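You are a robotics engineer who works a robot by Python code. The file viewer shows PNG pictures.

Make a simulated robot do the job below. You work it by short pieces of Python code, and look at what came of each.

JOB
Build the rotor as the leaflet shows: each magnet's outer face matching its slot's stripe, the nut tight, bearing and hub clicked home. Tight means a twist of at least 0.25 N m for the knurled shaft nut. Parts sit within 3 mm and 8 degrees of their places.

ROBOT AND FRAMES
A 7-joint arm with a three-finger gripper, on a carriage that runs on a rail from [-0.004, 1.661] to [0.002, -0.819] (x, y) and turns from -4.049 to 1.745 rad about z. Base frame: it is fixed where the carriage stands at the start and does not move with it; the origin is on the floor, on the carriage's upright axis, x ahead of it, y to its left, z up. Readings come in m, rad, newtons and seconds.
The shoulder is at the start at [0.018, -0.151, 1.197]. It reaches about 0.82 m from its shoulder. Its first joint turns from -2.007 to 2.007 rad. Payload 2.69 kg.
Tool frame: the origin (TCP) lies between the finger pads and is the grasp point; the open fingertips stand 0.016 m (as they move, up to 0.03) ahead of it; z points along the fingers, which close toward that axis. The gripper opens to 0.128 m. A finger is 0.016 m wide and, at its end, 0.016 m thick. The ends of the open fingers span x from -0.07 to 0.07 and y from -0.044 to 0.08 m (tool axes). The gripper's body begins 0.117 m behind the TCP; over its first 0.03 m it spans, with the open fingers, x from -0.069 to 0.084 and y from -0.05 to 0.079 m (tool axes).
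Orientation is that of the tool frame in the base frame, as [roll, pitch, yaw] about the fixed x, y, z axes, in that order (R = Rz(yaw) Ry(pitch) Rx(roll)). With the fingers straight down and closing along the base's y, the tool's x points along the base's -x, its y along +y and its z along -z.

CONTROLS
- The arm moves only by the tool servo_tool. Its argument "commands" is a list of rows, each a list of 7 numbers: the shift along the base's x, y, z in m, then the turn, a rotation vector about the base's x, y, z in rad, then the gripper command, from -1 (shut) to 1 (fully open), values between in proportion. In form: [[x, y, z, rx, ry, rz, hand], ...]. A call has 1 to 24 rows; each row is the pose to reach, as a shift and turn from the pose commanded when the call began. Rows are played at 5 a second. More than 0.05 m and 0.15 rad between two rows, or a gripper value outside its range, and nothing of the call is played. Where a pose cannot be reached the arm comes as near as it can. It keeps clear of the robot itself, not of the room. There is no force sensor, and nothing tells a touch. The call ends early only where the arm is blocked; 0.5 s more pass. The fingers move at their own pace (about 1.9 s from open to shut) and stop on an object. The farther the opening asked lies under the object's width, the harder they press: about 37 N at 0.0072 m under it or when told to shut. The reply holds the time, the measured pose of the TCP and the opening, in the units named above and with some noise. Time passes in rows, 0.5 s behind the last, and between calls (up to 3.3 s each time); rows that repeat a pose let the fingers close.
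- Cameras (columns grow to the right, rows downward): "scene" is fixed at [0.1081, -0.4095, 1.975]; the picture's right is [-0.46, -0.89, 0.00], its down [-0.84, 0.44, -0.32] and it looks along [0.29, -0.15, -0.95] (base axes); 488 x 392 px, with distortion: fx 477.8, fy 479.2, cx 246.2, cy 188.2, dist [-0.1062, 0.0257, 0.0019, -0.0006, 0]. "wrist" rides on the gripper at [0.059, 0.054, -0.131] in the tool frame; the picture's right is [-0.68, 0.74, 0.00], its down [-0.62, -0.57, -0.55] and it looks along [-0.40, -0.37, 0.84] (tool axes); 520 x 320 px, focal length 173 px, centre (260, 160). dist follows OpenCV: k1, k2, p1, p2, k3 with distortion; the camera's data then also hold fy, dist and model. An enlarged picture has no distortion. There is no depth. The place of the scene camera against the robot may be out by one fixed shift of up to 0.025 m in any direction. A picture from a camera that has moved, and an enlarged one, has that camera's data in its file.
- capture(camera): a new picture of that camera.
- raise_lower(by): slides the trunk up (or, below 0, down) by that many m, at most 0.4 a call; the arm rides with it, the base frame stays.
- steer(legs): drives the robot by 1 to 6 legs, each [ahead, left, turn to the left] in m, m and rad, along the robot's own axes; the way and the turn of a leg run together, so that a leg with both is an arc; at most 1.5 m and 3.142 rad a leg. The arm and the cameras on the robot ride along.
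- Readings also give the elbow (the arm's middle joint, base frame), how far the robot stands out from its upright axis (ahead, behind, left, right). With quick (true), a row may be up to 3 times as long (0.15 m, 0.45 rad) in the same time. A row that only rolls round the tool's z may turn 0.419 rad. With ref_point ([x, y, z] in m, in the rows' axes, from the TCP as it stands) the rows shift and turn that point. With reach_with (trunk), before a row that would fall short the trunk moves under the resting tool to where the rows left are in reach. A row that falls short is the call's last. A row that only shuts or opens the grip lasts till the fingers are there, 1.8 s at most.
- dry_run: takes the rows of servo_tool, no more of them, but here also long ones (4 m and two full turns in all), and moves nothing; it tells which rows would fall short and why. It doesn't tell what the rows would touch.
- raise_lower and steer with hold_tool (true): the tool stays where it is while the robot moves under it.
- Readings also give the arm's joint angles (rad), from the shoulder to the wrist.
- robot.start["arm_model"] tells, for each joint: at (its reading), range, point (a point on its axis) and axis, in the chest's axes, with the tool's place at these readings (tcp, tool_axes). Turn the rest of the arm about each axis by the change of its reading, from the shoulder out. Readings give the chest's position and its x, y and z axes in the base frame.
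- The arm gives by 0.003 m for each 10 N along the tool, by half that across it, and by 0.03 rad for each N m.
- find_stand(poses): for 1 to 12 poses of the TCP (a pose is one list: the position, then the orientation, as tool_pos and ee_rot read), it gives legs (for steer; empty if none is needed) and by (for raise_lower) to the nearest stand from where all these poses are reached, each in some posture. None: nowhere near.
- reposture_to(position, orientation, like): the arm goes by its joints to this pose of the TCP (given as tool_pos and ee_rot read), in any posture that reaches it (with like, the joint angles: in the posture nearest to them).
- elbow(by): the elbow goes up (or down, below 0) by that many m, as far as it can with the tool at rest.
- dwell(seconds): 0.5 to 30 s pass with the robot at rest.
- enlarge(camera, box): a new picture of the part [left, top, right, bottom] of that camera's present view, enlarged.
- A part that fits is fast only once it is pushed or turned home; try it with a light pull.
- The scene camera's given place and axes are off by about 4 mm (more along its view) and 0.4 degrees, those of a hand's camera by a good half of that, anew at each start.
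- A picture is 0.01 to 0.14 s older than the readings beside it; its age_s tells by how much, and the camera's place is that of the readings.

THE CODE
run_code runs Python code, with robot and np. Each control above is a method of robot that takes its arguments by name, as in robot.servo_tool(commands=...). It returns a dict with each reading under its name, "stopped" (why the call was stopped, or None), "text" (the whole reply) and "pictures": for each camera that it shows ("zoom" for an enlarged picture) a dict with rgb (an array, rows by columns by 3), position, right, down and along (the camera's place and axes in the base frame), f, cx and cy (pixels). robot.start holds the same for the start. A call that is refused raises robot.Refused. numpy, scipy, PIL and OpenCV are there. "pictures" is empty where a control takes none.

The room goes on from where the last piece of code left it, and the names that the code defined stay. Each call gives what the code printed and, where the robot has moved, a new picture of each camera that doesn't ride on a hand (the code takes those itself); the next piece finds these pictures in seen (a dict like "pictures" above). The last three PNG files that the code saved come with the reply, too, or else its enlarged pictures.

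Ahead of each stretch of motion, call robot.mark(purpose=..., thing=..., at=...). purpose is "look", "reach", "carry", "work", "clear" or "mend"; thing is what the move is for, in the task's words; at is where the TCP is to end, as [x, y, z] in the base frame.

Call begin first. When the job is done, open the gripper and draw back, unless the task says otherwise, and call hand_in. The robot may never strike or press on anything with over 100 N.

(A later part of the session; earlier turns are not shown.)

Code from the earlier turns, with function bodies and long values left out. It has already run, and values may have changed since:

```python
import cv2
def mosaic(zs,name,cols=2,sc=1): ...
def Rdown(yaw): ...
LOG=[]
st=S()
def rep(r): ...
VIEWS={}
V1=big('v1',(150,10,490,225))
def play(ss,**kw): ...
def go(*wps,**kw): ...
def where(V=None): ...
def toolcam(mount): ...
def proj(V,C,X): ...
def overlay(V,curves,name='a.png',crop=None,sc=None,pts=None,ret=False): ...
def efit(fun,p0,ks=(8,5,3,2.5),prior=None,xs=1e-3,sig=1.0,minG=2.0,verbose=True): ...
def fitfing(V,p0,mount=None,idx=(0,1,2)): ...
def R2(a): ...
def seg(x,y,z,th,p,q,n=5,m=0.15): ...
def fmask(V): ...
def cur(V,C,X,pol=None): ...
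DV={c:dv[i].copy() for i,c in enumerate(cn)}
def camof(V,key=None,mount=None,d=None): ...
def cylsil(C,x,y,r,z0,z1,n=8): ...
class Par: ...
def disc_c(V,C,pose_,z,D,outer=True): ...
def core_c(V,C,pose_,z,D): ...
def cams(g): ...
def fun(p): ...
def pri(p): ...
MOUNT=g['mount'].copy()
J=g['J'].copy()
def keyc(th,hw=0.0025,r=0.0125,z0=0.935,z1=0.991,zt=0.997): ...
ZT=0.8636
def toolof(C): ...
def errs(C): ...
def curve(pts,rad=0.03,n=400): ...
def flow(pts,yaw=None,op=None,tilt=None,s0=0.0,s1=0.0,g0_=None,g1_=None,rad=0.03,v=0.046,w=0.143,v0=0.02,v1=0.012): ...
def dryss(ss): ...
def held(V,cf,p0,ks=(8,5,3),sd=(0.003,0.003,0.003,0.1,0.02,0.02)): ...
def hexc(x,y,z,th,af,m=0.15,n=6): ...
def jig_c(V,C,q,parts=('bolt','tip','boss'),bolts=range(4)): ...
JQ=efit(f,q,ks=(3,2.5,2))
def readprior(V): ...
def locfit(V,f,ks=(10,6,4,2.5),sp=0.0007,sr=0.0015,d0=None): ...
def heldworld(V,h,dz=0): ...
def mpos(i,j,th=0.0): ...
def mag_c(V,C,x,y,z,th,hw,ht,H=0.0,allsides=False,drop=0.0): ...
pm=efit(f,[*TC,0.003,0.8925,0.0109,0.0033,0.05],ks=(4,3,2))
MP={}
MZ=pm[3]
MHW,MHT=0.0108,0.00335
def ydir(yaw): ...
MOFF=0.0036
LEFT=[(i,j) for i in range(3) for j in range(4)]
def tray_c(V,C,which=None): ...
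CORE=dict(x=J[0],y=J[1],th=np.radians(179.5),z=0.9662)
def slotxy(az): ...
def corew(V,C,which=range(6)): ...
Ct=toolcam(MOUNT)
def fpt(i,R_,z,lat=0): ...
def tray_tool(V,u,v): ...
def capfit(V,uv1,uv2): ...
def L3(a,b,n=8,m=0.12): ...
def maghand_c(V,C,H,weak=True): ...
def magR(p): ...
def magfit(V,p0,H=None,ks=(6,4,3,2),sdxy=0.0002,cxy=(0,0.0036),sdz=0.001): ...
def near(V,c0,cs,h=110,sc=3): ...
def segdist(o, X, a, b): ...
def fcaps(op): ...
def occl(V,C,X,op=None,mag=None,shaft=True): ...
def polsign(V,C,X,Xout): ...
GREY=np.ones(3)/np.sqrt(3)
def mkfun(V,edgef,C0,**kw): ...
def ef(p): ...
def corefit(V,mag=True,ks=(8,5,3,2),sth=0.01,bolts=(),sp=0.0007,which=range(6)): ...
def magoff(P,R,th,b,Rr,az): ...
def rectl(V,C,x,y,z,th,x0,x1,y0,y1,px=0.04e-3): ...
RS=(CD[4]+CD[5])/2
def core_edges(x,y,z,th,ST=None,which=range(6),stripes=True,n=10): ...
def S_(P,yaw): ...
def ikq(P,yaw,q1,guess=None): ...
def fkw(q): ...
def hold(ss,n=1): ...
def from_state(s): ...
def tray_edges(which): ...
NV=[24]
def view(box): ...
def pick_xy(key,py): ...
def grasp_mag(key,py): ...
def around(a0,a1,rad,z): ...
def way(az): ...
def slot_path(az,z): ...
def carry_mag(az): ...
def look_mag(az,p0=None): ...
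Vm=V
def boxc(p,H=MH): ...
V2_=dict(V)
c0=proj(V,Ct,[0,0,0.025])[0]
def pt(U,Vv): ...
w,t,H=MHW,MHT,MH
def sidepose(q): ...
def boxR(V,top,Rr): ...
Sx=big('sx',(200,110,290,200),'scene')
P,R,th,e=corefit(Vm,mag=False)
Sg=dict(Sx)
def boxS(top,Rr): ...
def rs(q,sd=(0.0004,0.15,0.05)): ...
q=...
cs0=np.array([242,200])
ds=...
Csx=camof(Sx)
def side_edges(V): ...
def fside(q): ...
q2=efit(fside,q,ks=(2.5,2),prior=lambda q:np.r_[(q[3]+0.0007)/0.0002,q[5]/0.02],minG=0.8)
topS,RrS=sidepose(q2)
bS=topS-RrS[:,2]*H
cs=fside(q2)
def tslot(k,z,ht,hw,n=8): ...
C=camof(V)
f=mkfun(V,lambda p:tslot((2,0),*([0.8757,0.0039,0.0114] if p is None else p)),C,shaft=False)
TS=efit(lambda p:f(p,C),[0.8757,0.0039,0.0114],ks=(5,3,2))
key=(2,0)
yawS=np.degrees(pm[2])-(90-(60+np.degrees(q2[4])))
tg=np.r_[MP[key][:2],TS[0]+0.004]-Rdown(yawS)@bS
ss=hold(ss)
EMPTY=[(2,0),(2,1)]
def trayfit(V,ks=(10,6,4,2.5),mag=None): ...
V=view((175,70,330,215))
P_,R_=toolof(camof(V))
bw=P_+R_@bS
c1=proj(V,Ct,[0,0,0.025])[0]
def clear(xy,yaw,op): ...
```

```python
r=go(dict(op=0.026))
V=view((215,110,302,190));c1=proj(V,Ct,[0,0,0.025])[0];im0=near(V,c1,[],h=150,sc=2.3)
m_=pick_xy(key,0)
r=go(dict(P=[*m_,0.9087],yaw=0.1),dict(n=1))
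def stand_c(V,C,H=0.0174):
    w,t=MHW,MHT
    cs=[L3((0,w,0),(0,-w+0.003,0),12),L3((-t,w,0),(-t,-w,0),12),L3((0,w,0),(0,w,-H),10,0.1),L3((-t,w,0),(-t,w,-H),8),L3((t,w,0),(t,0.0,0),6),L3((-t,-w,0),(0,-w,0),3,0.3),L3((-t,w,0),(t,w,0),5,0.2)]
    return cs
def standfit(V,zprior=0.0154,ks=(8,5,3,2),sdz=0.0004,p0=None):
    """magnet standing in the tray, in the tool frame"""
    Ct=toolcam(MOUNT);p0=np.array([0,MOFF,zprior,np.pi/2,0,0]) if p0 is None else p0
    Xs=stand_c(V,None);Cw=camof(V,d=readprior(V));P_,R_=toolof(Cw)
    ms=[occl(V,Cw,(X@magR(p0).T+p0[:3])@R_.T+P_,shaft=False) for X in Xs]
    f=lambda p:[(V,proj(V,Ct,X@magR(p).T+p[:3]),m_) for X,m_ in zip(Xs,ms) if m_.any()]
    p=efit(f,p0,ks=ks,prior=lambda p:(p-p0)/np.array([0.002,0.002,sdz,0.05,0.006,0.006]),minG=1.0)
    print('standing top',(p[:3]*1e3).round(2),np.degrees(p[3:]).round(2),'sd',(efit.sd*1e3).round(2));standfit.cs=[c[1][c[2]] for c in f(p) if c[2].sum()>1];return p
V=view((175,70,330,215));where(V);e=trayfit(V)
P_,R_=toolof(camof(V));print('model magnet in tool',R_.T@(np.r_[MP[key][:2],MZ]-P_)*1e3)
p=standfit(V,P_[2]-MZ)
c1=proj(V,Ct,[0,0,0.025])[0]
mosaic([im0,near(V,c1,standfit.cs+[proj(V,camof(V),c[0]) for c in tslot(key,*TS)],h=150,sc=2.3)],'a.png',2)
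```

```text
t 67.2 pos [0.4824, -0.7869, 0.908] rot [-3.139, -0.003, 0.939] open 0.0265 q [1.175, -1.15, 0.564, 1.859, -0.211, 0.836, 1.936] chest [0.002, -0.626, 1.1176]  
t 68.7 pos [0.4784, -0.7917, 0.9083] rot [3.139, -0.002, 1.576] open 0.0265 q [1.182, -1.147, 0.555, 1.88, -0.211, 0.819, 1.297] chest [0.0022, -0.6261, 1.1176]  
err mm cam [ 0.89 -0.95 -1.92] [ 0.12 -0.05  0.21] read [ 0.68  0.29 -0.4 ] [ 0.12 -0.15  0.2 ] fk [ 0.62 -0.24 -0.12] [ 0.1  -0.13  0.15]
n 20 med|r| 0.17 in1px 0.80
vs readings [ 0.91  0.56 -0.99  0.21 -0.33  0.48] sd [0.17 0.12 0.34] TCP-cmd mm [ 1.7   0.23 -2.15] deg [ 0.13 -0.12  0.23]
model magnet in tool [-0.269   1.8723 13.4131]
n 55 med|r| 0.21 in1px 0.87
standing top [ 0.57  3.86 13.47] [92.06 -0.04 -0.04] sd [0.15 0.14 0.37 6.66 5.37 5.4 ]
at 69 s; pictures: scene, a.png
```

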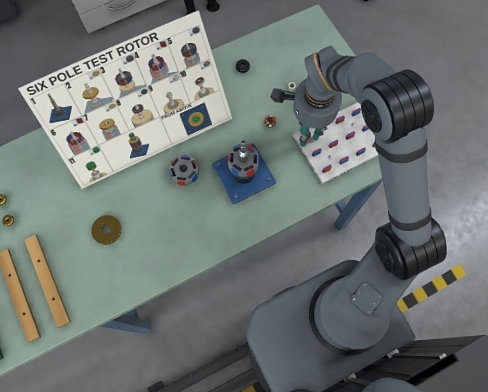

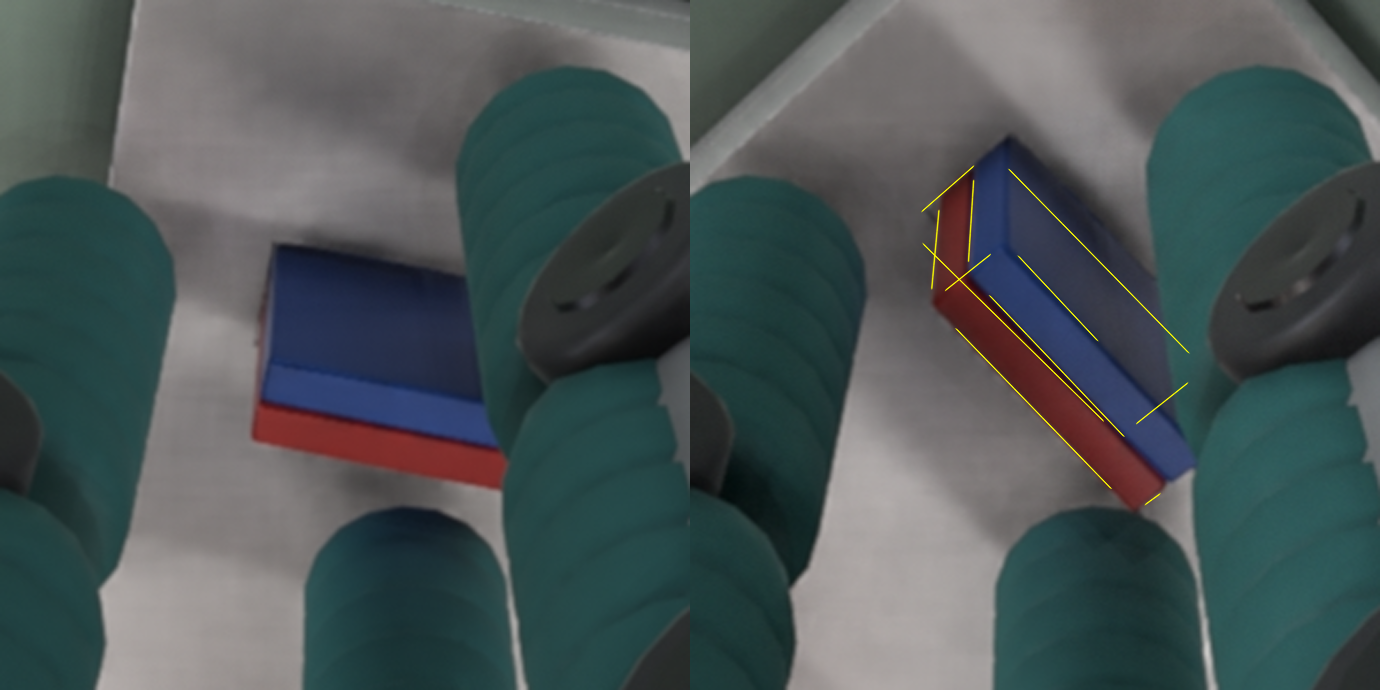

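```python
Vg=V
def tray_outline(p,n=40):
    x,y,th,hx,hy=p;z=TS[0];W=lambda a,b:np.r_[np.array([x,y])+R2(th)@np.array([a,b]),z]
    return [(seg(x,y,z,th,(s_*hx,-hy),(s_*hx,hy),n,0.02),W(s_*(hx-0.003),0),GREY) for s_ in (1,-1)]+[(seg(x,y,z,th,(-hx,s_*hy),(hx,s_*hy),n,0.02),W(0,s_*(hy-0.003)),GREY) for s_ in (1,-1)]
p0=np.r_[pm[:3],0.0742,0.0995]
fs=[(mkfun(VV,lambda p:tray_outline(p0 if p is None else p),camof(VV),shaft=False),camof(VV)) for VV in (V1,VIEWS['v25'],VIEWS['v16'],VIEWS['v%d'%(NV[0]-3)])]
TO=efit(lambda p:sum([f(p,C) for f,C in fs],[]),p0,ks=(5,3,2));print((TO-p0)*1e3,TO)
def trayfit(V,ks=(12,8,5,3,2.5),mag=None):
    m0=readprior(V);C0=camof(V,d=m0)
    def curves(k):
        x,y=MP[k][:2];th=pm[2];cl=R2(-th)@(C0[0][:2]-[x,y]);o=[seg(x,y,MZ,th,(0,-MHW),(0,MHW),8)]
        for s_ in (1,-1):
            if s_*cl[0]<MHT-0.002: o.append(seg(x,y,MZ,th,(s_*MHT,-MHW),(s_*MHT,MHW),8))
            if s_*cl[1]<MHW-0.002: o.append(seg(x,y,MZ,th,(-MHT,s_*MHW),(MHT,s_*MHW),4,0.2))
            else: o.append(L3((*(np.array([x,y])+R2(th)@[0,s_*MHW]),MZ),(*(np.array([x,y])+R2(th)@[0,s_*MHW]),0.877),6))
        return [(X,None,None) for X in o]
    E=[c for k in LEFT for c in curves(k)]+[c for k in EMPTY for c in tslot(k,*TS)]+tray_outline(TO)
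    f=mkfun(V,lambda p:E,C0,shaft=False,mag=mag)
    e=locfit(V,lambda C:f(None,C),ks=ks);trayfit.cs=[c[1][c[2]] for c in f(None,camof(V)) if c[2].sum()>1];return e
EMPTY.remove((2,0))
V=Vg;e=trayfit(V)
P_,R_=toolof(camof(V));print('model magnet in tool',R_.T@(np.r_[MP[key][:2],MZ]-P_)*1e3)
p=standfit(V,P_[2]-MZ)
overlay(V,trayfit.cs+standfit.cs+[proj(V,camof(V),c[0]) for c in tslot(key,*TS)])
```

```text
n 304 med|r| 0.24 in1px 0.99
[-0.0844 -0.0412  0.1795  0.455   0.0391] [ 0.4316 -0.8668  0.0022  0.0747  0.0995]
n 67 med|r| 0.07 in1px 0.90
vs readings [-0.52 -1.13  0.66  0.21  0.74  1.12] sd [0.08 0.06 0.18] TCP-cmd mm [ 0.27 -1.46 -0.5 ] deg [ 0.13 -0.06  0.27]
model magnet in tool [ 1.4028  3.3275 15.0648]
n 56 med|r| 0.29 in1px 0.88
standing top [-0.12  3.3  15.05] [91.7   0.07  0.03] sd [0.16 0.14 0.37 7.47 5.39 5.49]
a.png crop [0, 0, 930, 870] sc 1.264
at 69 s; pictures: a.png
```

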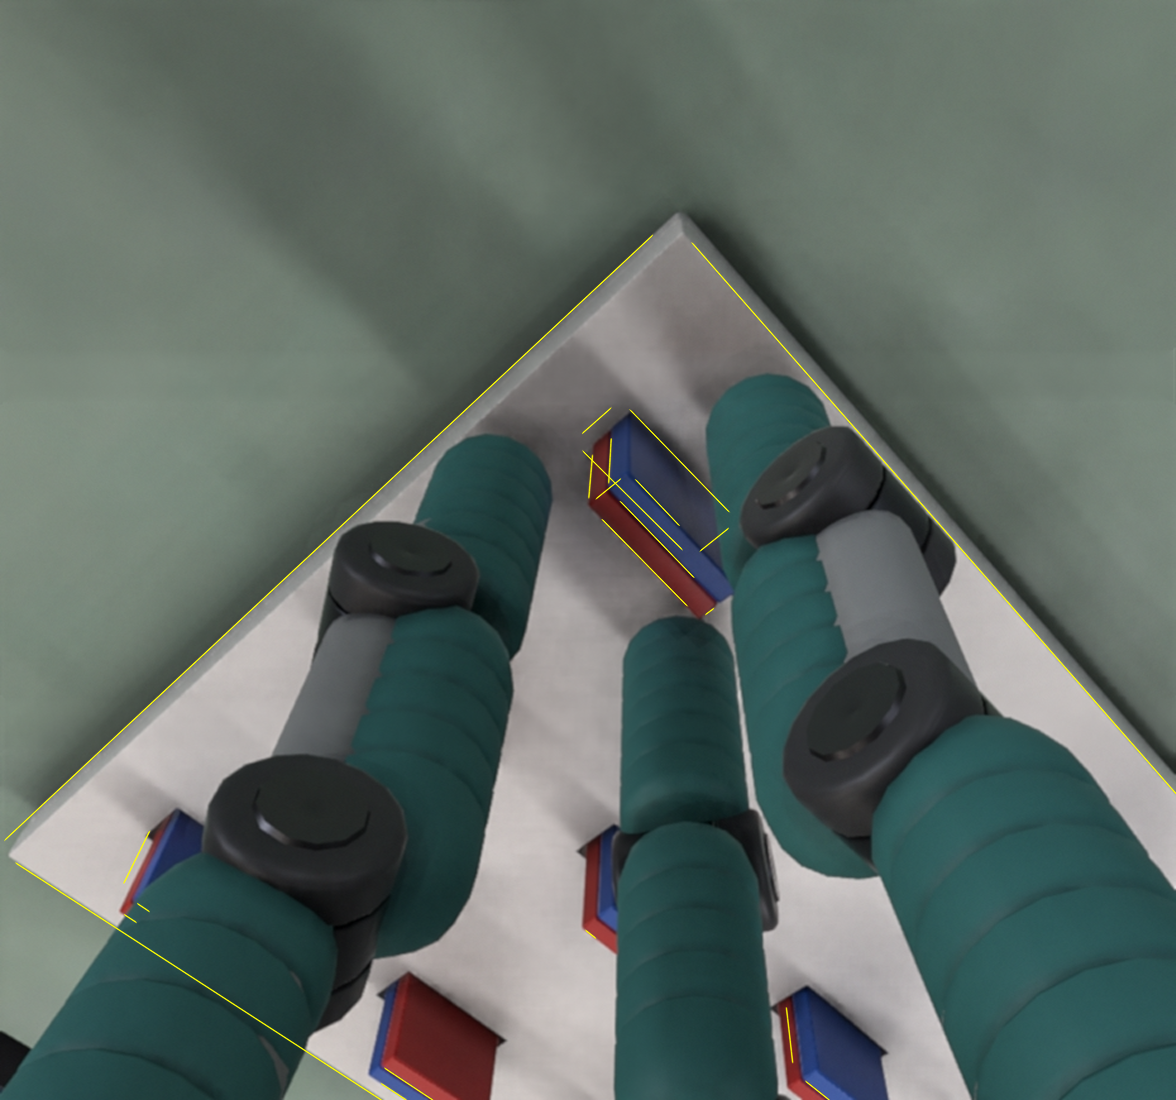

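```python
def tray_outline(p,C0,n=40):
    x,y,th,hx,hy=p;cl=R2(-th)@(C0[0][:2]-[x,y]);o=[]
    for ax,s_ in [(0,1),(0,-1),(1,1),(1,-1)]:
        out=s_*cl[ax]-(hx,hy)[ax]
        z=ZT if out>0 else TS[0];W=lambda a,b:np.r_[np.array([x,y])+R2(th)@np.array([a,b]),z]
        if ax==0: o.append((seg(x,y,z,th,(s_*hx,-hy),(s_*hx,hy),n,0.02),W(s_*(hx-0.003),0),GREY))
        else: o.append((seg(x,y,z,th,(-hx,s_*hy),(hx,s_*hy),n,0.02),W(0,s_*(hy-0.003)),GREY))
    return o
p0=TO.copy()
fs=[(mkfun(VV,lambda p,VV=VV:tray_outline(p0 if p is None else p,camof(VV)),camof(VV),shaft=False),camof(VV)) for VV in (V1,VIEWS['v25'],VIEWS['v16'],VIEWS['v%d'%(NV[0]-3)])]
TO=efit(lambda p:sum([f(p,C) for f,C in fs],[]),p0,ks=(3,2));print((TO-p0)*1e3,TO)
def trayfit(V,ks=(12,8,5,3,2.5),mag=None):
    m0=readprior(V);C0=camof(V,d=m0)
    def curves(k):
        x,y=MP[k][:2];th=pm[2];cl=R2(-th)@(C0[0][:2]-[x,y]);o=[seg(x,y,MZ,th,(0,-MHW),(0,MHW),8)]
        for s_ in (1,-1):
            if s_*cl[0]<MHT-0.002: o.append(seg(x,y,MZ,th,(s_*MHT,-MHW),(s_*MHT,MHW),8))
            if s_*cl[1]<MHW-0.002: o.append(seg(x,y,MZ,th,(-MHT,s_*MHW),(MHT,s_*MHW),4,0.2))
            else: o.append(L3((*(np.array([x,y])+R2(th)@[0,s_*MHW]),MZ),(*(np.array([x,y])+R2(th)@[0,s_*MHW]),0.877),6))
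        return [(X,None,None) for X in o]
    E=[c for k in LEFT for c in curves(k)]+[c for k in EMPTY for c in tslot(k,*TS)]+tray_outline(TO,C0)
    f=mkfun(V,lambda p:E,C0,shaft=False,mag=mag)
    e=locfit(V,lambda C:f(None,C),ks=ks);trayfit.cs=[c[1][c[2]] for c in f(None,camof(V)) if c[2].sum()>1];return e
V=Vg;e=trayfit(V)
P_,R_=toolof(camof(V));print('model magnet in tool',R_.T@(np.r_[MP[key][:2],MZ]-P_)*1e3)
p=standfit(V,P_[2]-MZ)
overlay(V,trayfit.cs+standfit.cs+[proj(V,camof(V),c[0]) for c in tslot(key,*TS)])
```

```text
n 307 med|r| 0.27 in1px 0.84
[ 0.0087 -0.0558  0.0085  0.0081 -0.0535] [ 0.4316 -0.8669  0.0022  0.0747  0.0995]
n 84 med|r| 0.07 in1px 0.95
vs readings [-0.51  1.07  0.66  0.37  0.82  0.97] sd [0.08 0.07 0.17] TCP-cmd mm [ 0.27  0.75 -0.49] deg [ 0.14 -0.05  0.26]
model magnet in tool [-0.8033  3.3109 15.0625]
n 56 med|r| 0.29 in1px 0.88
standing top [-0.12  3.3  15.06] [91.7   0.07  0.03] sd [0.16 0.14 0.37 7.47 5.39 5.49]
a.png crop [0, 0, 930, 870] sc 1.264
at 69 s; pictures: a.png
```

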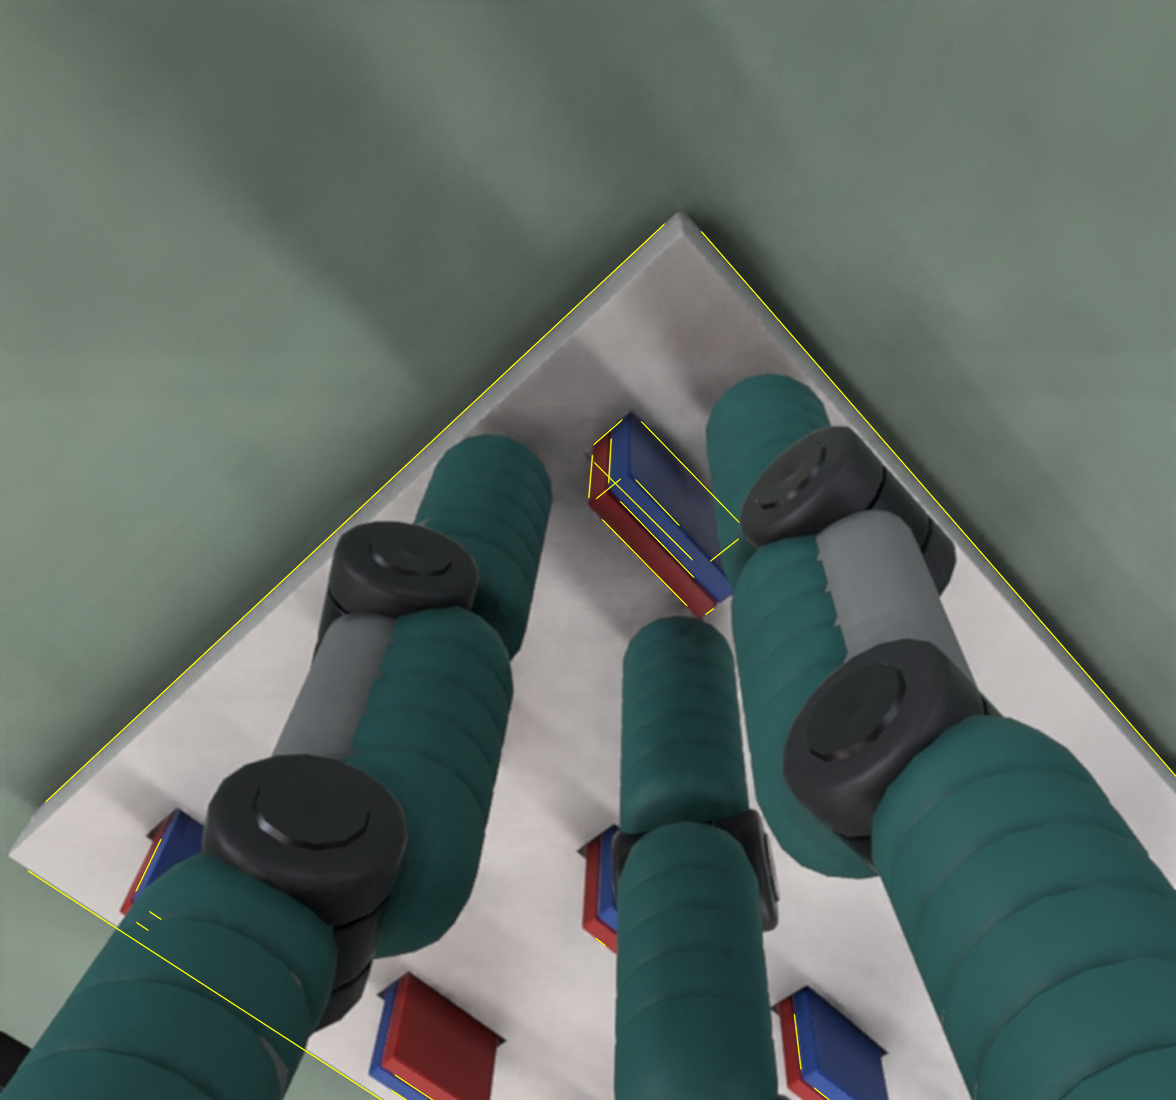

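```python
robot.mark(purpose='reach',thing='magnet',at=st.P.tolist())
r=go(dict(yaw=st.yaw-1.6,d=[-0.0002,0,0],op=0.021),dict(n=1),dict(op=0.009))
V=view((215,110,302,190));where(V)
def magtop_c(V,C):
    w,t=MHW,MHT
    return [cur(V,C,c) for c in [L3((0,w,0),(0,-0.002,0),10),L3((-t,w-0.002,0),(-t,-0.005,0),10),L3((0,w,0),(0,w,-0.015),10,0.08),L3((t,w,0),(t,0.002,0),6),L3((-t,w,0),(t,w,0),5,0.2),L3((t,w,0),(t,w,-0.015),6)]]
def gripcheck(V,z=0.0154):
    Ct=toolcam(MOUNT);p0=np.array([0,0.0035,z,np.pi/2,0,0])
    def f(p):
        Rr=magR(p);return magtop_c(V,(Rr.T@(Ct[0]-p[:3]),Rr.T@Ct[1]))
    p=efit(f,p0,ks=(10,6,4,2.5),prior=lambda p:(p-p0)/np.array([0.002,0.0003,0.001,0.05,0.02,0.01]),minG=1.0)
    print('gripped top',(p[:3]*1e3).round(2),np.degrees(p[3:]).round(2),'open',V['log']['opening']);gripcheck.im=near(V,proj(V,Ct,[0.003,0.003,0.025])[0],[c[1] for c in f(p)],h=120,sc=2);return p
p=gripcheck(V,0.01506);mosaic([gripcheck.im],'a.png',1,1.5)
```

```text
t 69.9 pos [0.4796, -0.791, 0.9092] rot [3.139, -0.005, 1.544] open 0.0129 q [1.229, -1.201, 0.576, 1.845, -0.211, 0.836, 1.328] chest [0.0021, -0.6252, 1.1189]  
err mm cam [ 0.25  1.11 -0.36] [ 0.34 -0.08 -0.04] read [2.08 0.99 0.5 ] [ 0.28 -0.16 -0.04] fk [ 0.73  1.26 -0.05] [ 0.26 -0.13 -0.1 ]
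n 35 med|r| 0.24 in1px 0.83
gripped top [-2.49  3.27 14.14] [84.18 -0.06  0.04] open 0.0129
at 70 s; pictures: scene, a.png
```

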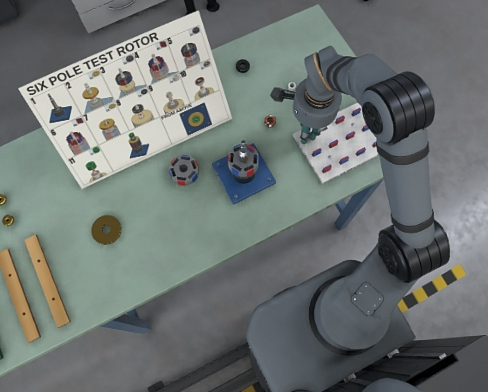

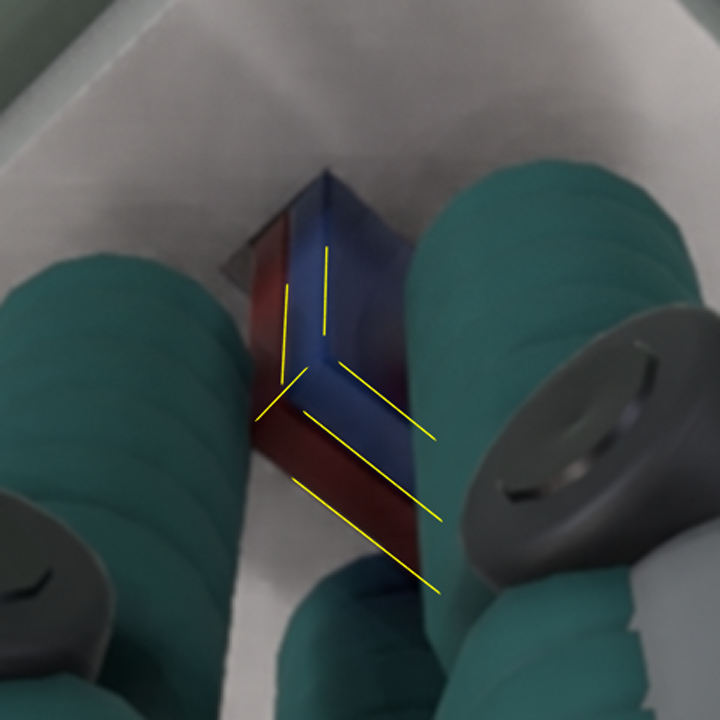

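```python
robot.mark(purpose='mend',thing='magnet gripped off centre',at=st.P.tolist())
r=go(dict(op=0.023))
V=view((175,70,330,215));where(V);e=trayfit(V)
P_,R_=toolof(camof(V));print('model magnet in tool',R_.T@(np.r_[MP[key][:2],MZ]-P_)*1e3)
p=standfit(V,P_[2]-MZ,ks=(12,8,5,3,2))
mosaic([near(V,proj(V,Ct,[0,0,0.025])[0],standfit.cs+[proj(V,camof(V),c[0]) for c in tslot(key,*TS)],h=130,sc=2.6)],'a.png',1)
for L in LOG[-14:]: print(L['time'],L['joint angles'],L['chest position'],L['tool_pos'],L.get('Pcmd'))
```

```text
t 70.7 pos [0.4786, -0.7915, 0.9079] rot [3.14, 0.002, 1.544] open 0.0237 q [1.225, -1.201, 0.576, 1.845, -0.222, 0.84, 1.339] chest [0.0019, -0.6255, 1.1189]  
err mm cam [-0.28 -1.29  0.26] [-0.14  0.07 -0.14] read [ 1.08  0.49 -0.8 ] [-0.12 -0.09 -0.04] fk [0.17 0.8  0.  ] [-0.09  0.07 -0.15]
n 89 med|r| 0.09 in1px 0.96
vs readings [-0.26  1.24  0.15  0.55  0.5  -0.41] sd [0.08 0.07 0.19] TCP-cmd mm [ 0.14  0.85 -0.12] deg [-0.1   0.02 -0.11]
model magnet in tool [-0.7172  3.6833 15.4355]
n 52 med|r| 0.26 in1px 0.92
standing top [-1.43  3.75 15.4 ] [85.21  0.02 -0.01] sd [0.15 0.15 0.39 7.79 5.46 5.28]
49.4 [-0.901, 1.246, 0.332, 1.782, -0.335, 1.213, 1.934] [0.0021, -0.6255, 1.1183] [0.4836, -0.6283, 1.0083] [ 0.482  -0.6263  1.0086]
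50.7 [-0.995, 1.347, 0.389, 1.747, -0.326, 1.18, 1.937] [0.0033, -0.6254, 1.1208] [0.4818, -0.628, 0.9954] [ 0.482  -0.6263  0.9973]
51.5 [-0.993, 1.347, 0.389, 1.747, -0.325, 1.18, 1.937] [0.0031, -0.6252, 1.1208] [0.4816, -0.6277, 0.9953] [ 0.482  -0.6263  0.9973]
52.8 [-0.766, 1.23, 0.374, 1.581, -0.403, 1.403, 1.524] [0.0032, -0.6253, 1.1208] [0.5015, -0.6912, 1.0402] [ 0.5  -0.69  1.04]
57.1 [1.203, -1.038, 0.442, 1.702, -0.325, 1.176, 1.065] [0.0021, -0.6258, 1.1176] [0.4783, -0.8412, 0.9847] None
58.0 [1.229, -1.068, 0.545, 1.775, -0.26, 0.965, 1.134] [0.0021, -0.626, 1.1177] [0.4782, -0.8423, 0.9325] [ 0.4779 -0.8418  0.932 ]
59.8 [1.239, -1.08, 0.599, 1.798, -0.229, 0.869, 1.168] [0.002, -0.6258, 1.1176] [0.4796, -0.8423, 0.9075] [ 0.4778 -0.8417  0.9083]
62.8 [0.838, -1.25, 0.375, 1.691, -0.356, 1.267, 1.628] [0.0021, -0.6259, 1.1181] [0.4976, -0.6081, 1.0122] [ 0.4943 -0.6078  1.0117]
65.2 [1.169, -1.147, 0.548, 1.85, -0.22, 0.866, 1.929] [0.0021, -0.626, 1.1176] [0.4827, -0.7864, 0.9154] [ 0.4825 -0.7863  0.9178]
66.4 [1.175, -1.15, 0.564, 1.859, -0.211, 0.836, 1.936] [0.0019, -0.6261, 1.1176] [0.4823, -0.7868, 0.908] [ 0.4823 -0.7865  0.909 ]
67.2 [1.175, -1.15, 0.564, 1.859, -0.211, 0.836, 1.936] [0.002, -0.626, 1.1176] [0.4824, -0.7869, 0.908] [ 0.4823 -0.7865  0.909 ]
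68.7 [1.182, -1.147, 0.555, 1.88, -0.211, 0.819, 1.297] [0.0022, -0.6261, 1.1176] [0.4784, -0.7917, 0.9083] [ 0.4777 -0.792   0.9087]
69.9 [1.229, -1.201, 0.576, 1.845, -0.211, 0.836, 1.328] [0.0021, -0.6252, 1.1189] [0.4796, -0.791, 0.9092] [ 0.4775 -0.792   0.9087]
70.7 [1.225, -1.201, 0.576, 1.845, -0.222, 0.84, 1.339] [0.0019, -0.6255, 1.1189] [0.4786, -0.7915, 0.9079] [ 0.4775 -0.792   0.9087]
at 71 s; pictures: scene, a.png
```

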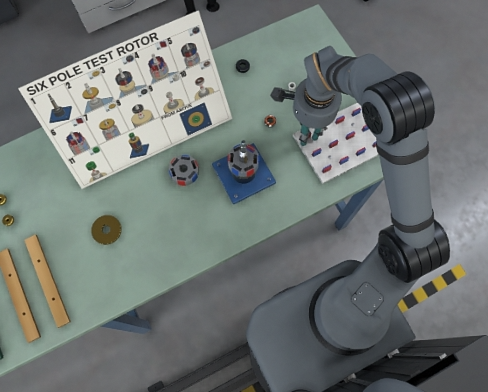

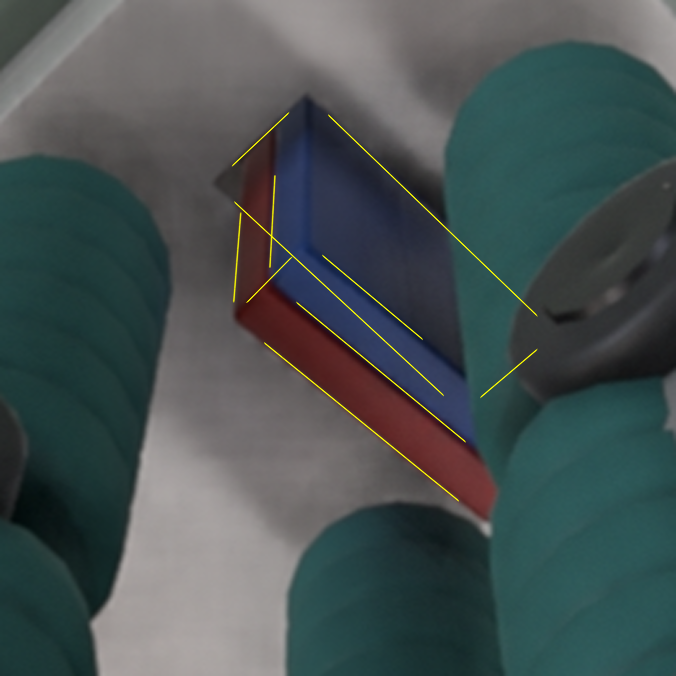

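```python
def recenter(p,dz=0.0,xt=0.0):
    d=st.R@np.array([p[0]-xt,p[1]-0.0036,0]);return dict(d=[d[0],d[1],dz],yaw=st.yaw+90-np.degrees(p[3]))
def look_stand(key,ks=(12,8,5,3,2)):
    V=view((175,80,330,210));e=trayfit(V)
    P_,R_=toolof(camof(V));p=standfit(V,P_[2]-MZ,ks=ks)
    look_stand.im=near(V,proj(V,Ct,[0,0,0.025])[0],standfit.cs,h=120,sc=2);return p
r=go(recenter(p),dict(n=1))
p=look_stand(key);mosaic([look_stand.im],'a.png',1,1.3)
```

```text
t 71.1 pos [0.4785, -0.7928, 0.9079] rot [3.141, 0.002, 1.627] open 0.0237 q [1.225, -1.199, 0.574, 1.848, -0.222, 0.836, 1.253] chest [0.0018, -0.6256, 1.1189]  
n 95 med|r| 0.11 in1px 0.95
vs readings [-0.45  1.73  0.04  0.01  0.01 -3.41] sd [0.08 0.08 0.14] TCP-cmd mm [-0.6   1.42 -0.2 ] deg [-0.08 -0.01 -0.26]
n 52 med|r| 0.28 in1px 0.90
standing top [-0.96  4.23 15.38] [89.44  0.05  0.04] sd [0.15 0.14 0.39 7.94 5.44 5.29]
at 71 s; pictures: scene, a.png
```

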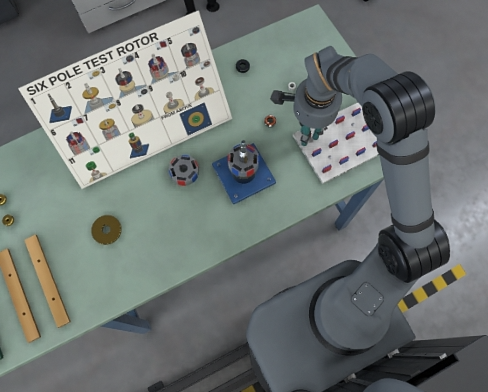

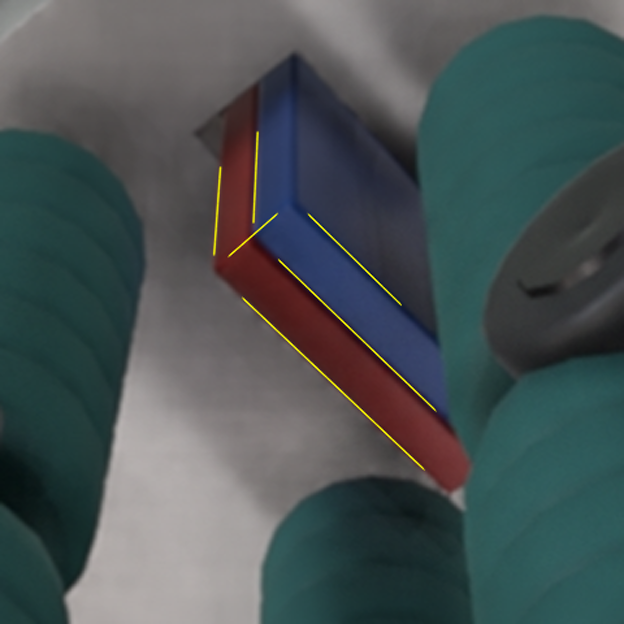

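```python
def rest(s=0.5):
    r=robot.dwell(seconds=s);rep(r);return r
rest()
p=look_stand(key);mosaic([look_stand.im],'a.png',1,1.3)
```

```text
t 71.6 pos [0.4785, -0.793, 0.9079] rot [3.141, 0.002, 1.627] open 0.0237 q [1.225, -1.197, 0.574, 1.848, -0.222, 0.836, 1.253] chest [0.0019, -0.6256, 1.1189]  
n 97 med|r| 0.07 in1px 0.95
vs readings [-0.5   1.61  0.04  0.17  0.45 -0.09] sd [0.07 0.08 0.13] TCP-cmd mm [-0.73  1.11 -0.24] deg [-0.07  0.02 -0.08]
n 51 med|r| 0.25 in1px 0.90
standing top [-0.65  4.41 15.33] [89.81  0.02 -0.01] sd [0.16 0.14 0.39 7.67 5.51 5.48]
at 72 s; pictures: scene, a.png
```

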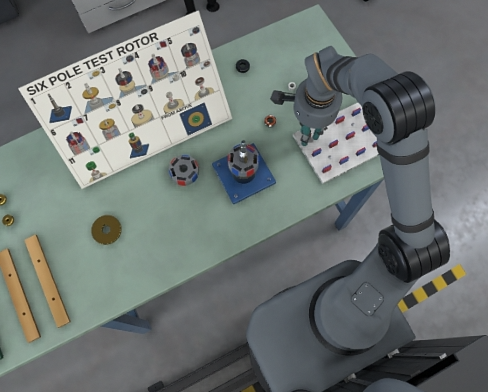

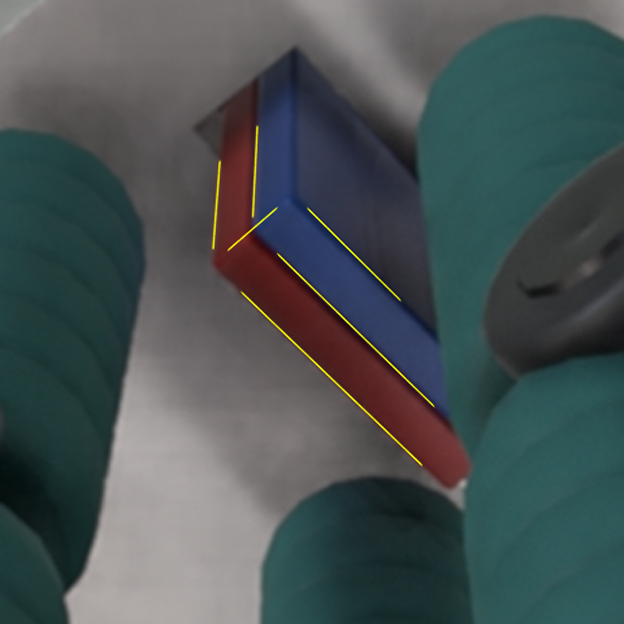

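```python
r=go(recenter(p,xt=0.0002));rest()
p=look_stand(key);mosaic([look_stand.im],'a.png',1,1.3)
```

```text
t 72.2 pos [0.4775, -0.7945, 0.9086] rot [3.141, 0.002, 1.627] open 0.0237 q [1.225, -1.192, 0.576, 1.843, -0.223, 0.84, 1.246] chest [0.0018, -0.6256, 1.1189]  
t 72.7 pos [0.4776, -0.7943, 0.9086] rot [3.141, 0.002, 1.627] open 0.0237 q [1.225, -1.192, 0.576, 1.843, -0.223, 0.84, 1.248] chest [0.0019, -0.6256, 1.1189]  
n 101 med|r| 0.06 in1px 0.94
vs readings [-0.28  0.87 -0.14 -0.04  0.31 -0.54] sd [0.07 0.07 0.13] TCP-cmd mm [-0.64  0.32 -0.2 ] deg [-0.09  0.04 -0.27]
n 51 med|r| 0.17 in1px 0.94
standing top [ 0.96  3.57 15.37] [89.67  0.05  0.02] sd [0.15 0.14 0.38 7.15 5.42 5.33]
at 73 s; pictures: scene, a.png
```

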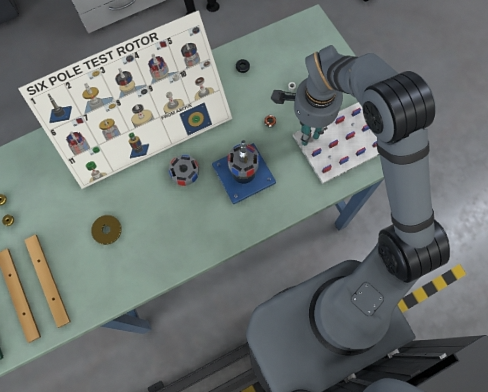

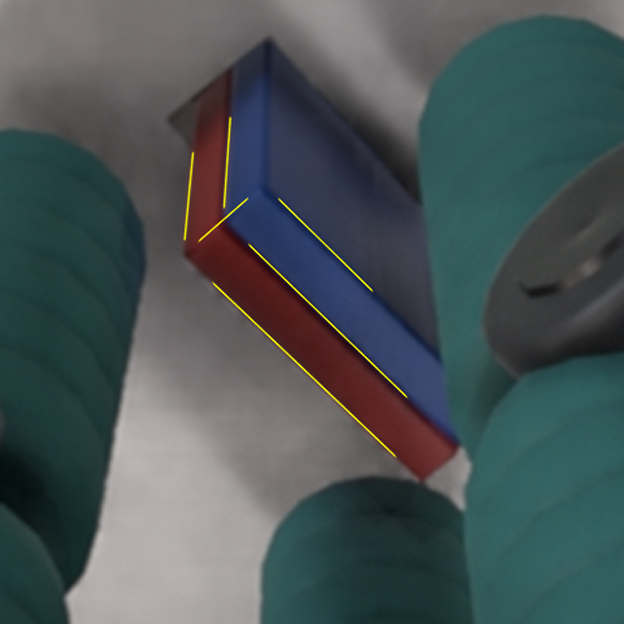

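```python
robot.mark(purpose='reach',thing='magnet',at=st.P.tolist())
r=go(dict(op=0.0135))
V=view((215,110,302,190));where(V);p=gripcheck(V,0.01535);mosaic([gripcheck.im],'a.png',1,1.5)
print(fitfing(V,[0.0145,0.020,0.025,0.008],idx=(0,1))[0]*1e3)
```

```text
t 73.3 pos [0.4777, -0.7942, 0.9086] rot [-3.141, 0.002, 1.635] open 0.014 q [1.225, -1.192, 0.576, 1.845, -0.223, 0.84, 1.239] chest [0.0019, -0.6255, 1.1189]  
err mm cam [ 0.53 -0.58 -0.81] [-0.16 -0.05  0.31] read [-0.78  0.02 -0.1 ] [-0.12  0.03  0.2 ] fk [-0.97 -0.39 -0.04] [-0.12  0.08  0.13]
n 46 med|r| 0.16 in1px 0.78
gripped top [ 0.61  3.36 14.97] [89.43  0.65  0.13] open 0.014
n 71 med|r| 0.21 in1px 0.94
[14.717  20.4271 20.9034  7.8297]
at 73 s; pictures: scene, a.png
```

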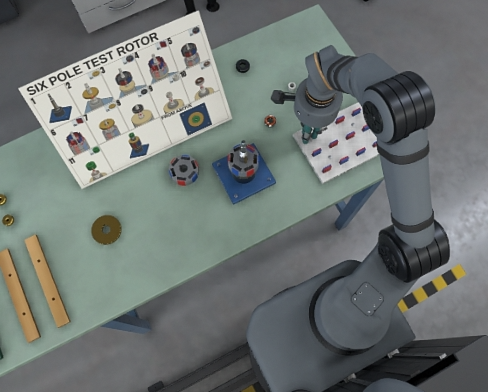

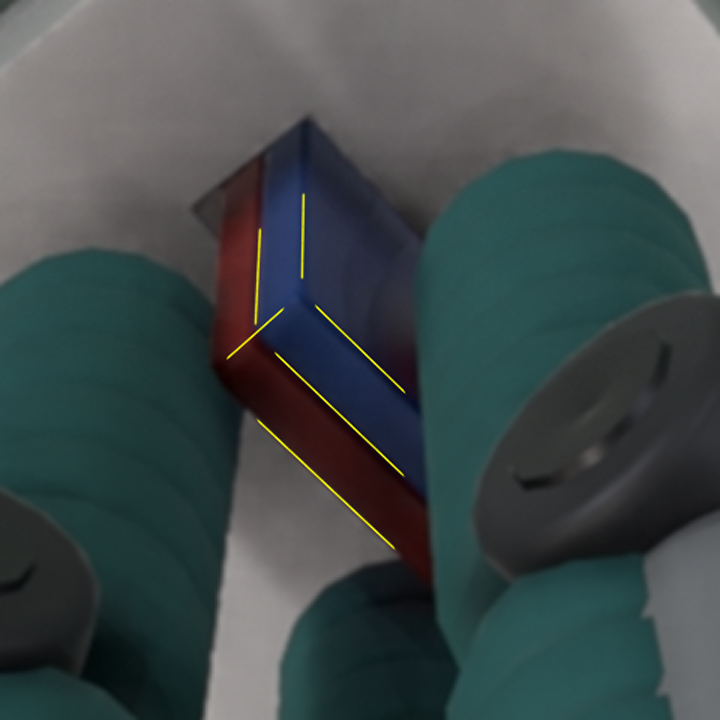

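```python
r=go(dict(op=0.009))
V=view((215,110,302,190));where(V);p=gripcheck(V,0.01535);ims=[gripcheck.im]
print(fitfing(V,[0.0145,0.020,0.025,0.008],idx=(0,1))[0]*1e3)
rest(1.0)
V=view((215,110,302,190));where(V);p=gripcheck(V,0.01535);ims+=[gripcheck.im]
print(fitfing(V,[0.0145,0.020,0.025,0.008],idx=(0,1))[0]*1e3)
mosaic(ims,'a.png',2,1.5)
```

```text
t 73.9 pos [0.478, -0.794, 0.9085] rot [3.141, 0.001, 1.631] open 0.0134 q [1.225, -1.192, 0.576, 1.843, -0.222, 0.838, 1.241] chest [0.0019, -0.6255, 1.1188]  
err mm cam [ 0.81 -0.39 -0.96] [-0.14 -0.07  0.15] read [-0.48  0.22 -0.2 ] [-0.06 -0.04 -0.03] fk [ 0.37 -0.37  0.22] [-0.12 -0.13  0.03]
n 43 med|r| 0.25 in1px 0.86
gripped top [ 0.57  3.27 14.56] [88.12  0.37  0.05] open 0.0134
n 71 med|r| 0.20 in1px 0.94
[14.0866 20.2913 19.7388  7.825 ]
t 74.9 pos [0.4784, -0.7929, 0.9076] rot [3.138, 0.003, 1.629] open 0.0134 q [1.225, -1.192, 0.576, 1.843, -0.222, 0.838, 1.244] chest [0.0019, -0.6256, 1.1189]  
err mm cam [ 0.57 -0.44 -1.09] [-0.08 -0.04 -0.1 ] read [-0.08  1.32 -1.1 ] [-0.16 -0.22 -0.14] fk [ 0.38 -0.5   0.35] [-0.11 -0.14 -0.15]
n 42 med|r| 0.14 in1px 0.76
gripped top [ 0.63  3.25 14.49] [87.85  0.62  0.12] open 0.0134
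n 72 med|r| 0.22 in1px 0.92
[14.0073 20.2803 18.9932  7.8188]
at 75 s; pictures: scene, a.png
```

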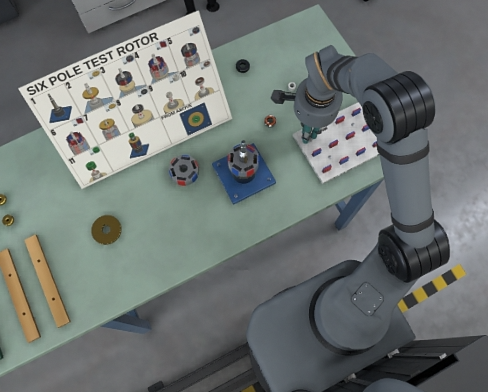

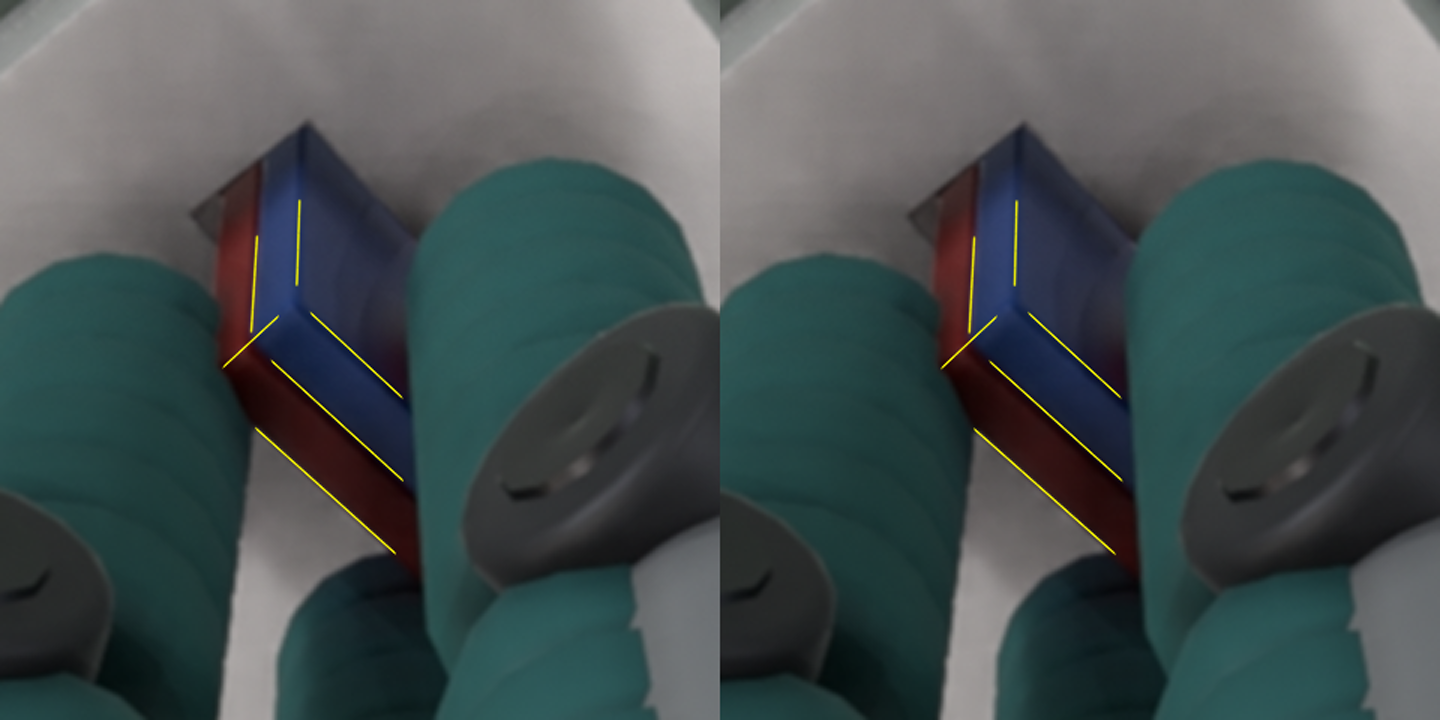

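```python
def crop_t(V,h=90,sc=4,g=0.6):
    c=proj(V,Ct,[0.0,0.002,0.022])[0];M=np.array([[sc,0,h*sc-sc*(c[0]-0.5)],[0,sc,h*sc-sc*(c[1]-0.5)]])
    im=cv2.warpAffine(V['rgb'],M,(2*h*sc,2*h*sc),flags=cv2.INTER_CUBIC);return (255*(im/255.)**g).astype(np.uint8)
for n in ['v17','v18','v21','v22','v%d'%(NV[0]-2),'v%d'%NV[0]]:
    V=VIEWS[n];print(n,[ (fitfing(V,[0.0143,0.020,0.025,0.008],idx=(i,))[0]*1e3).round(2) for i in (0,1)])
mosaic([crop_t(VIEWS[n]) for n in ['v17','v21','v%d'%(NV[0]-2),'v%d'%NV[0]]],'a.png',2)
```

```text
n 34 med|r| 0.19 in1px 1.00
n 38 med|r| 0.19 in1px 0.92
v17 [array([14.23, 20.26, 22.33,  7.87]), array([14.22, 20.4 , 21.38,  7.8 ])]
n 35 med|r| 0.34 in1px 0.94
n 36 med|r| 0.19 in1px 0.86
v18 [array([14.17, 20.24, 20.5 ,  7.87]), array([14.14, 20.29, 22.29,  7.82])]
n 35 med|r| 0.33 in1px 0.97
n 34 med|r| 0.23 in1px 0.85
v21 [array([14.11, 20.5 , 22.22,  7.86]), array([14.16, 20.16,  9.75,  7.85])]
n 35 med|r| 0.26 in1px 0.97
n 36 med|r| 0.34 in1px 0.81
v22 [array([14.1 , 20.31, 27.6 ,  7.9 ]), array([14.14, 20.67, 17.72,  7.82])]
n 34 med|r| 0.16 in1px 0.97
n 37 med|r| 0.15 in1px 0.92
v38 [array([14.71, 20.39, 20.64,  7.85]), array([14.71, 20.47, 22.26,  7.81])]
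n 35 med|r| 0.14 in1px 0.94
n 38 med|r| 0.19 in1px 0.87
v40 [array([14.01, 20.21, 23.25,  7.86]), array([14.  , 20.31, 18.2 ,  7.79])]
at 75 s; pictures: a.png
```

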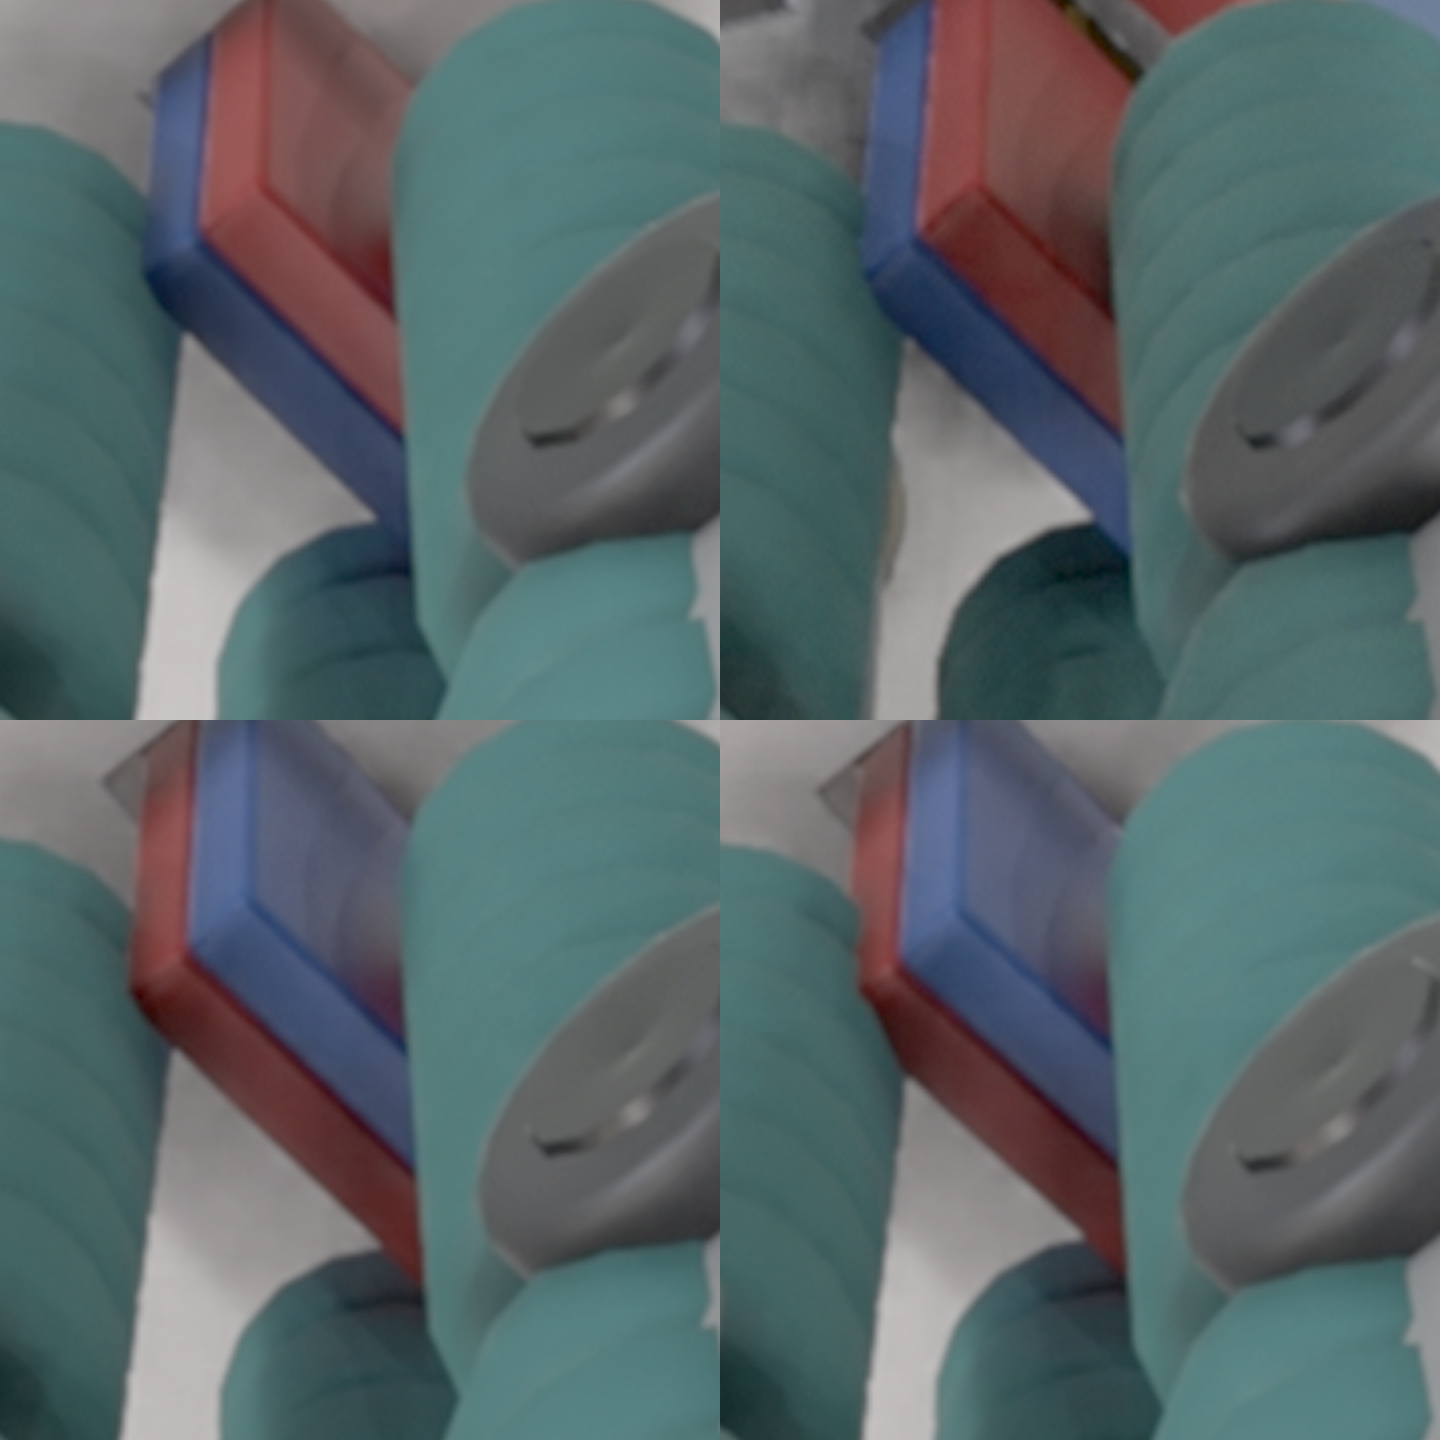

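```python
c_,a_=slotxy(0);hv=c_+(RS-MOFF)*ydir(a_)
robot.mark(purpose='carry',thing='magnet',at=[*hv,CORE['z']+0.030])
r=go(dict(d=[0,0,0.004]),dict(d=[0,0,0.009]))
ims=[]
for k in range(2):
    V=view((215,110,302,190));p=gripcheck(V,0.015);ims+=[crop_t(V)]
    print(fitfing(V,[0.0143,0.020,0.025,0.008],idx=(0,1))[0]*1e3)
    if k==0: rest(1.0)
mosaic(ims,'a.png',2)
```

```text
t 75.7 pos [0.4777, -0.7957, 0.9214] rot [3.139, 0.0, 1.632] open 0.011 q [1.216, -1.182, 0.543, 1.838, -0.234, 0.885, 1.225] chest [0.0012, -0.6252, 1.118]  
n 20 med|r| 0.37 in1px 0.80
gripped top [-0.68  3.53 15.11] [90.59  0.42  0.1 ] open 0.011
n 73 med|r| 0.20 in1px 0.96
[12.9429 19.9559 21.2072  7.8378]
t 76.7 pos [0.4788, -0.793, 0.9208] rot [3.141, 0.0, 1.632] open 0.011 q [1.215, -1.18, 0.545, 1.836, -0.236, 0.885, 1.225] chest [0.0016, -0.6252, 1.118]  
n 19 med|r| 0.79 in1px 0.68
gripped top [-1.45  3.39 14.41] [90.15  0.52  0.15] open 0.011
n 73 med|r| 0.19 in1px 0.99
[12.8972 19.9347 21.1995  7.8431]
at 77 s; pictures: scene, a.png
```

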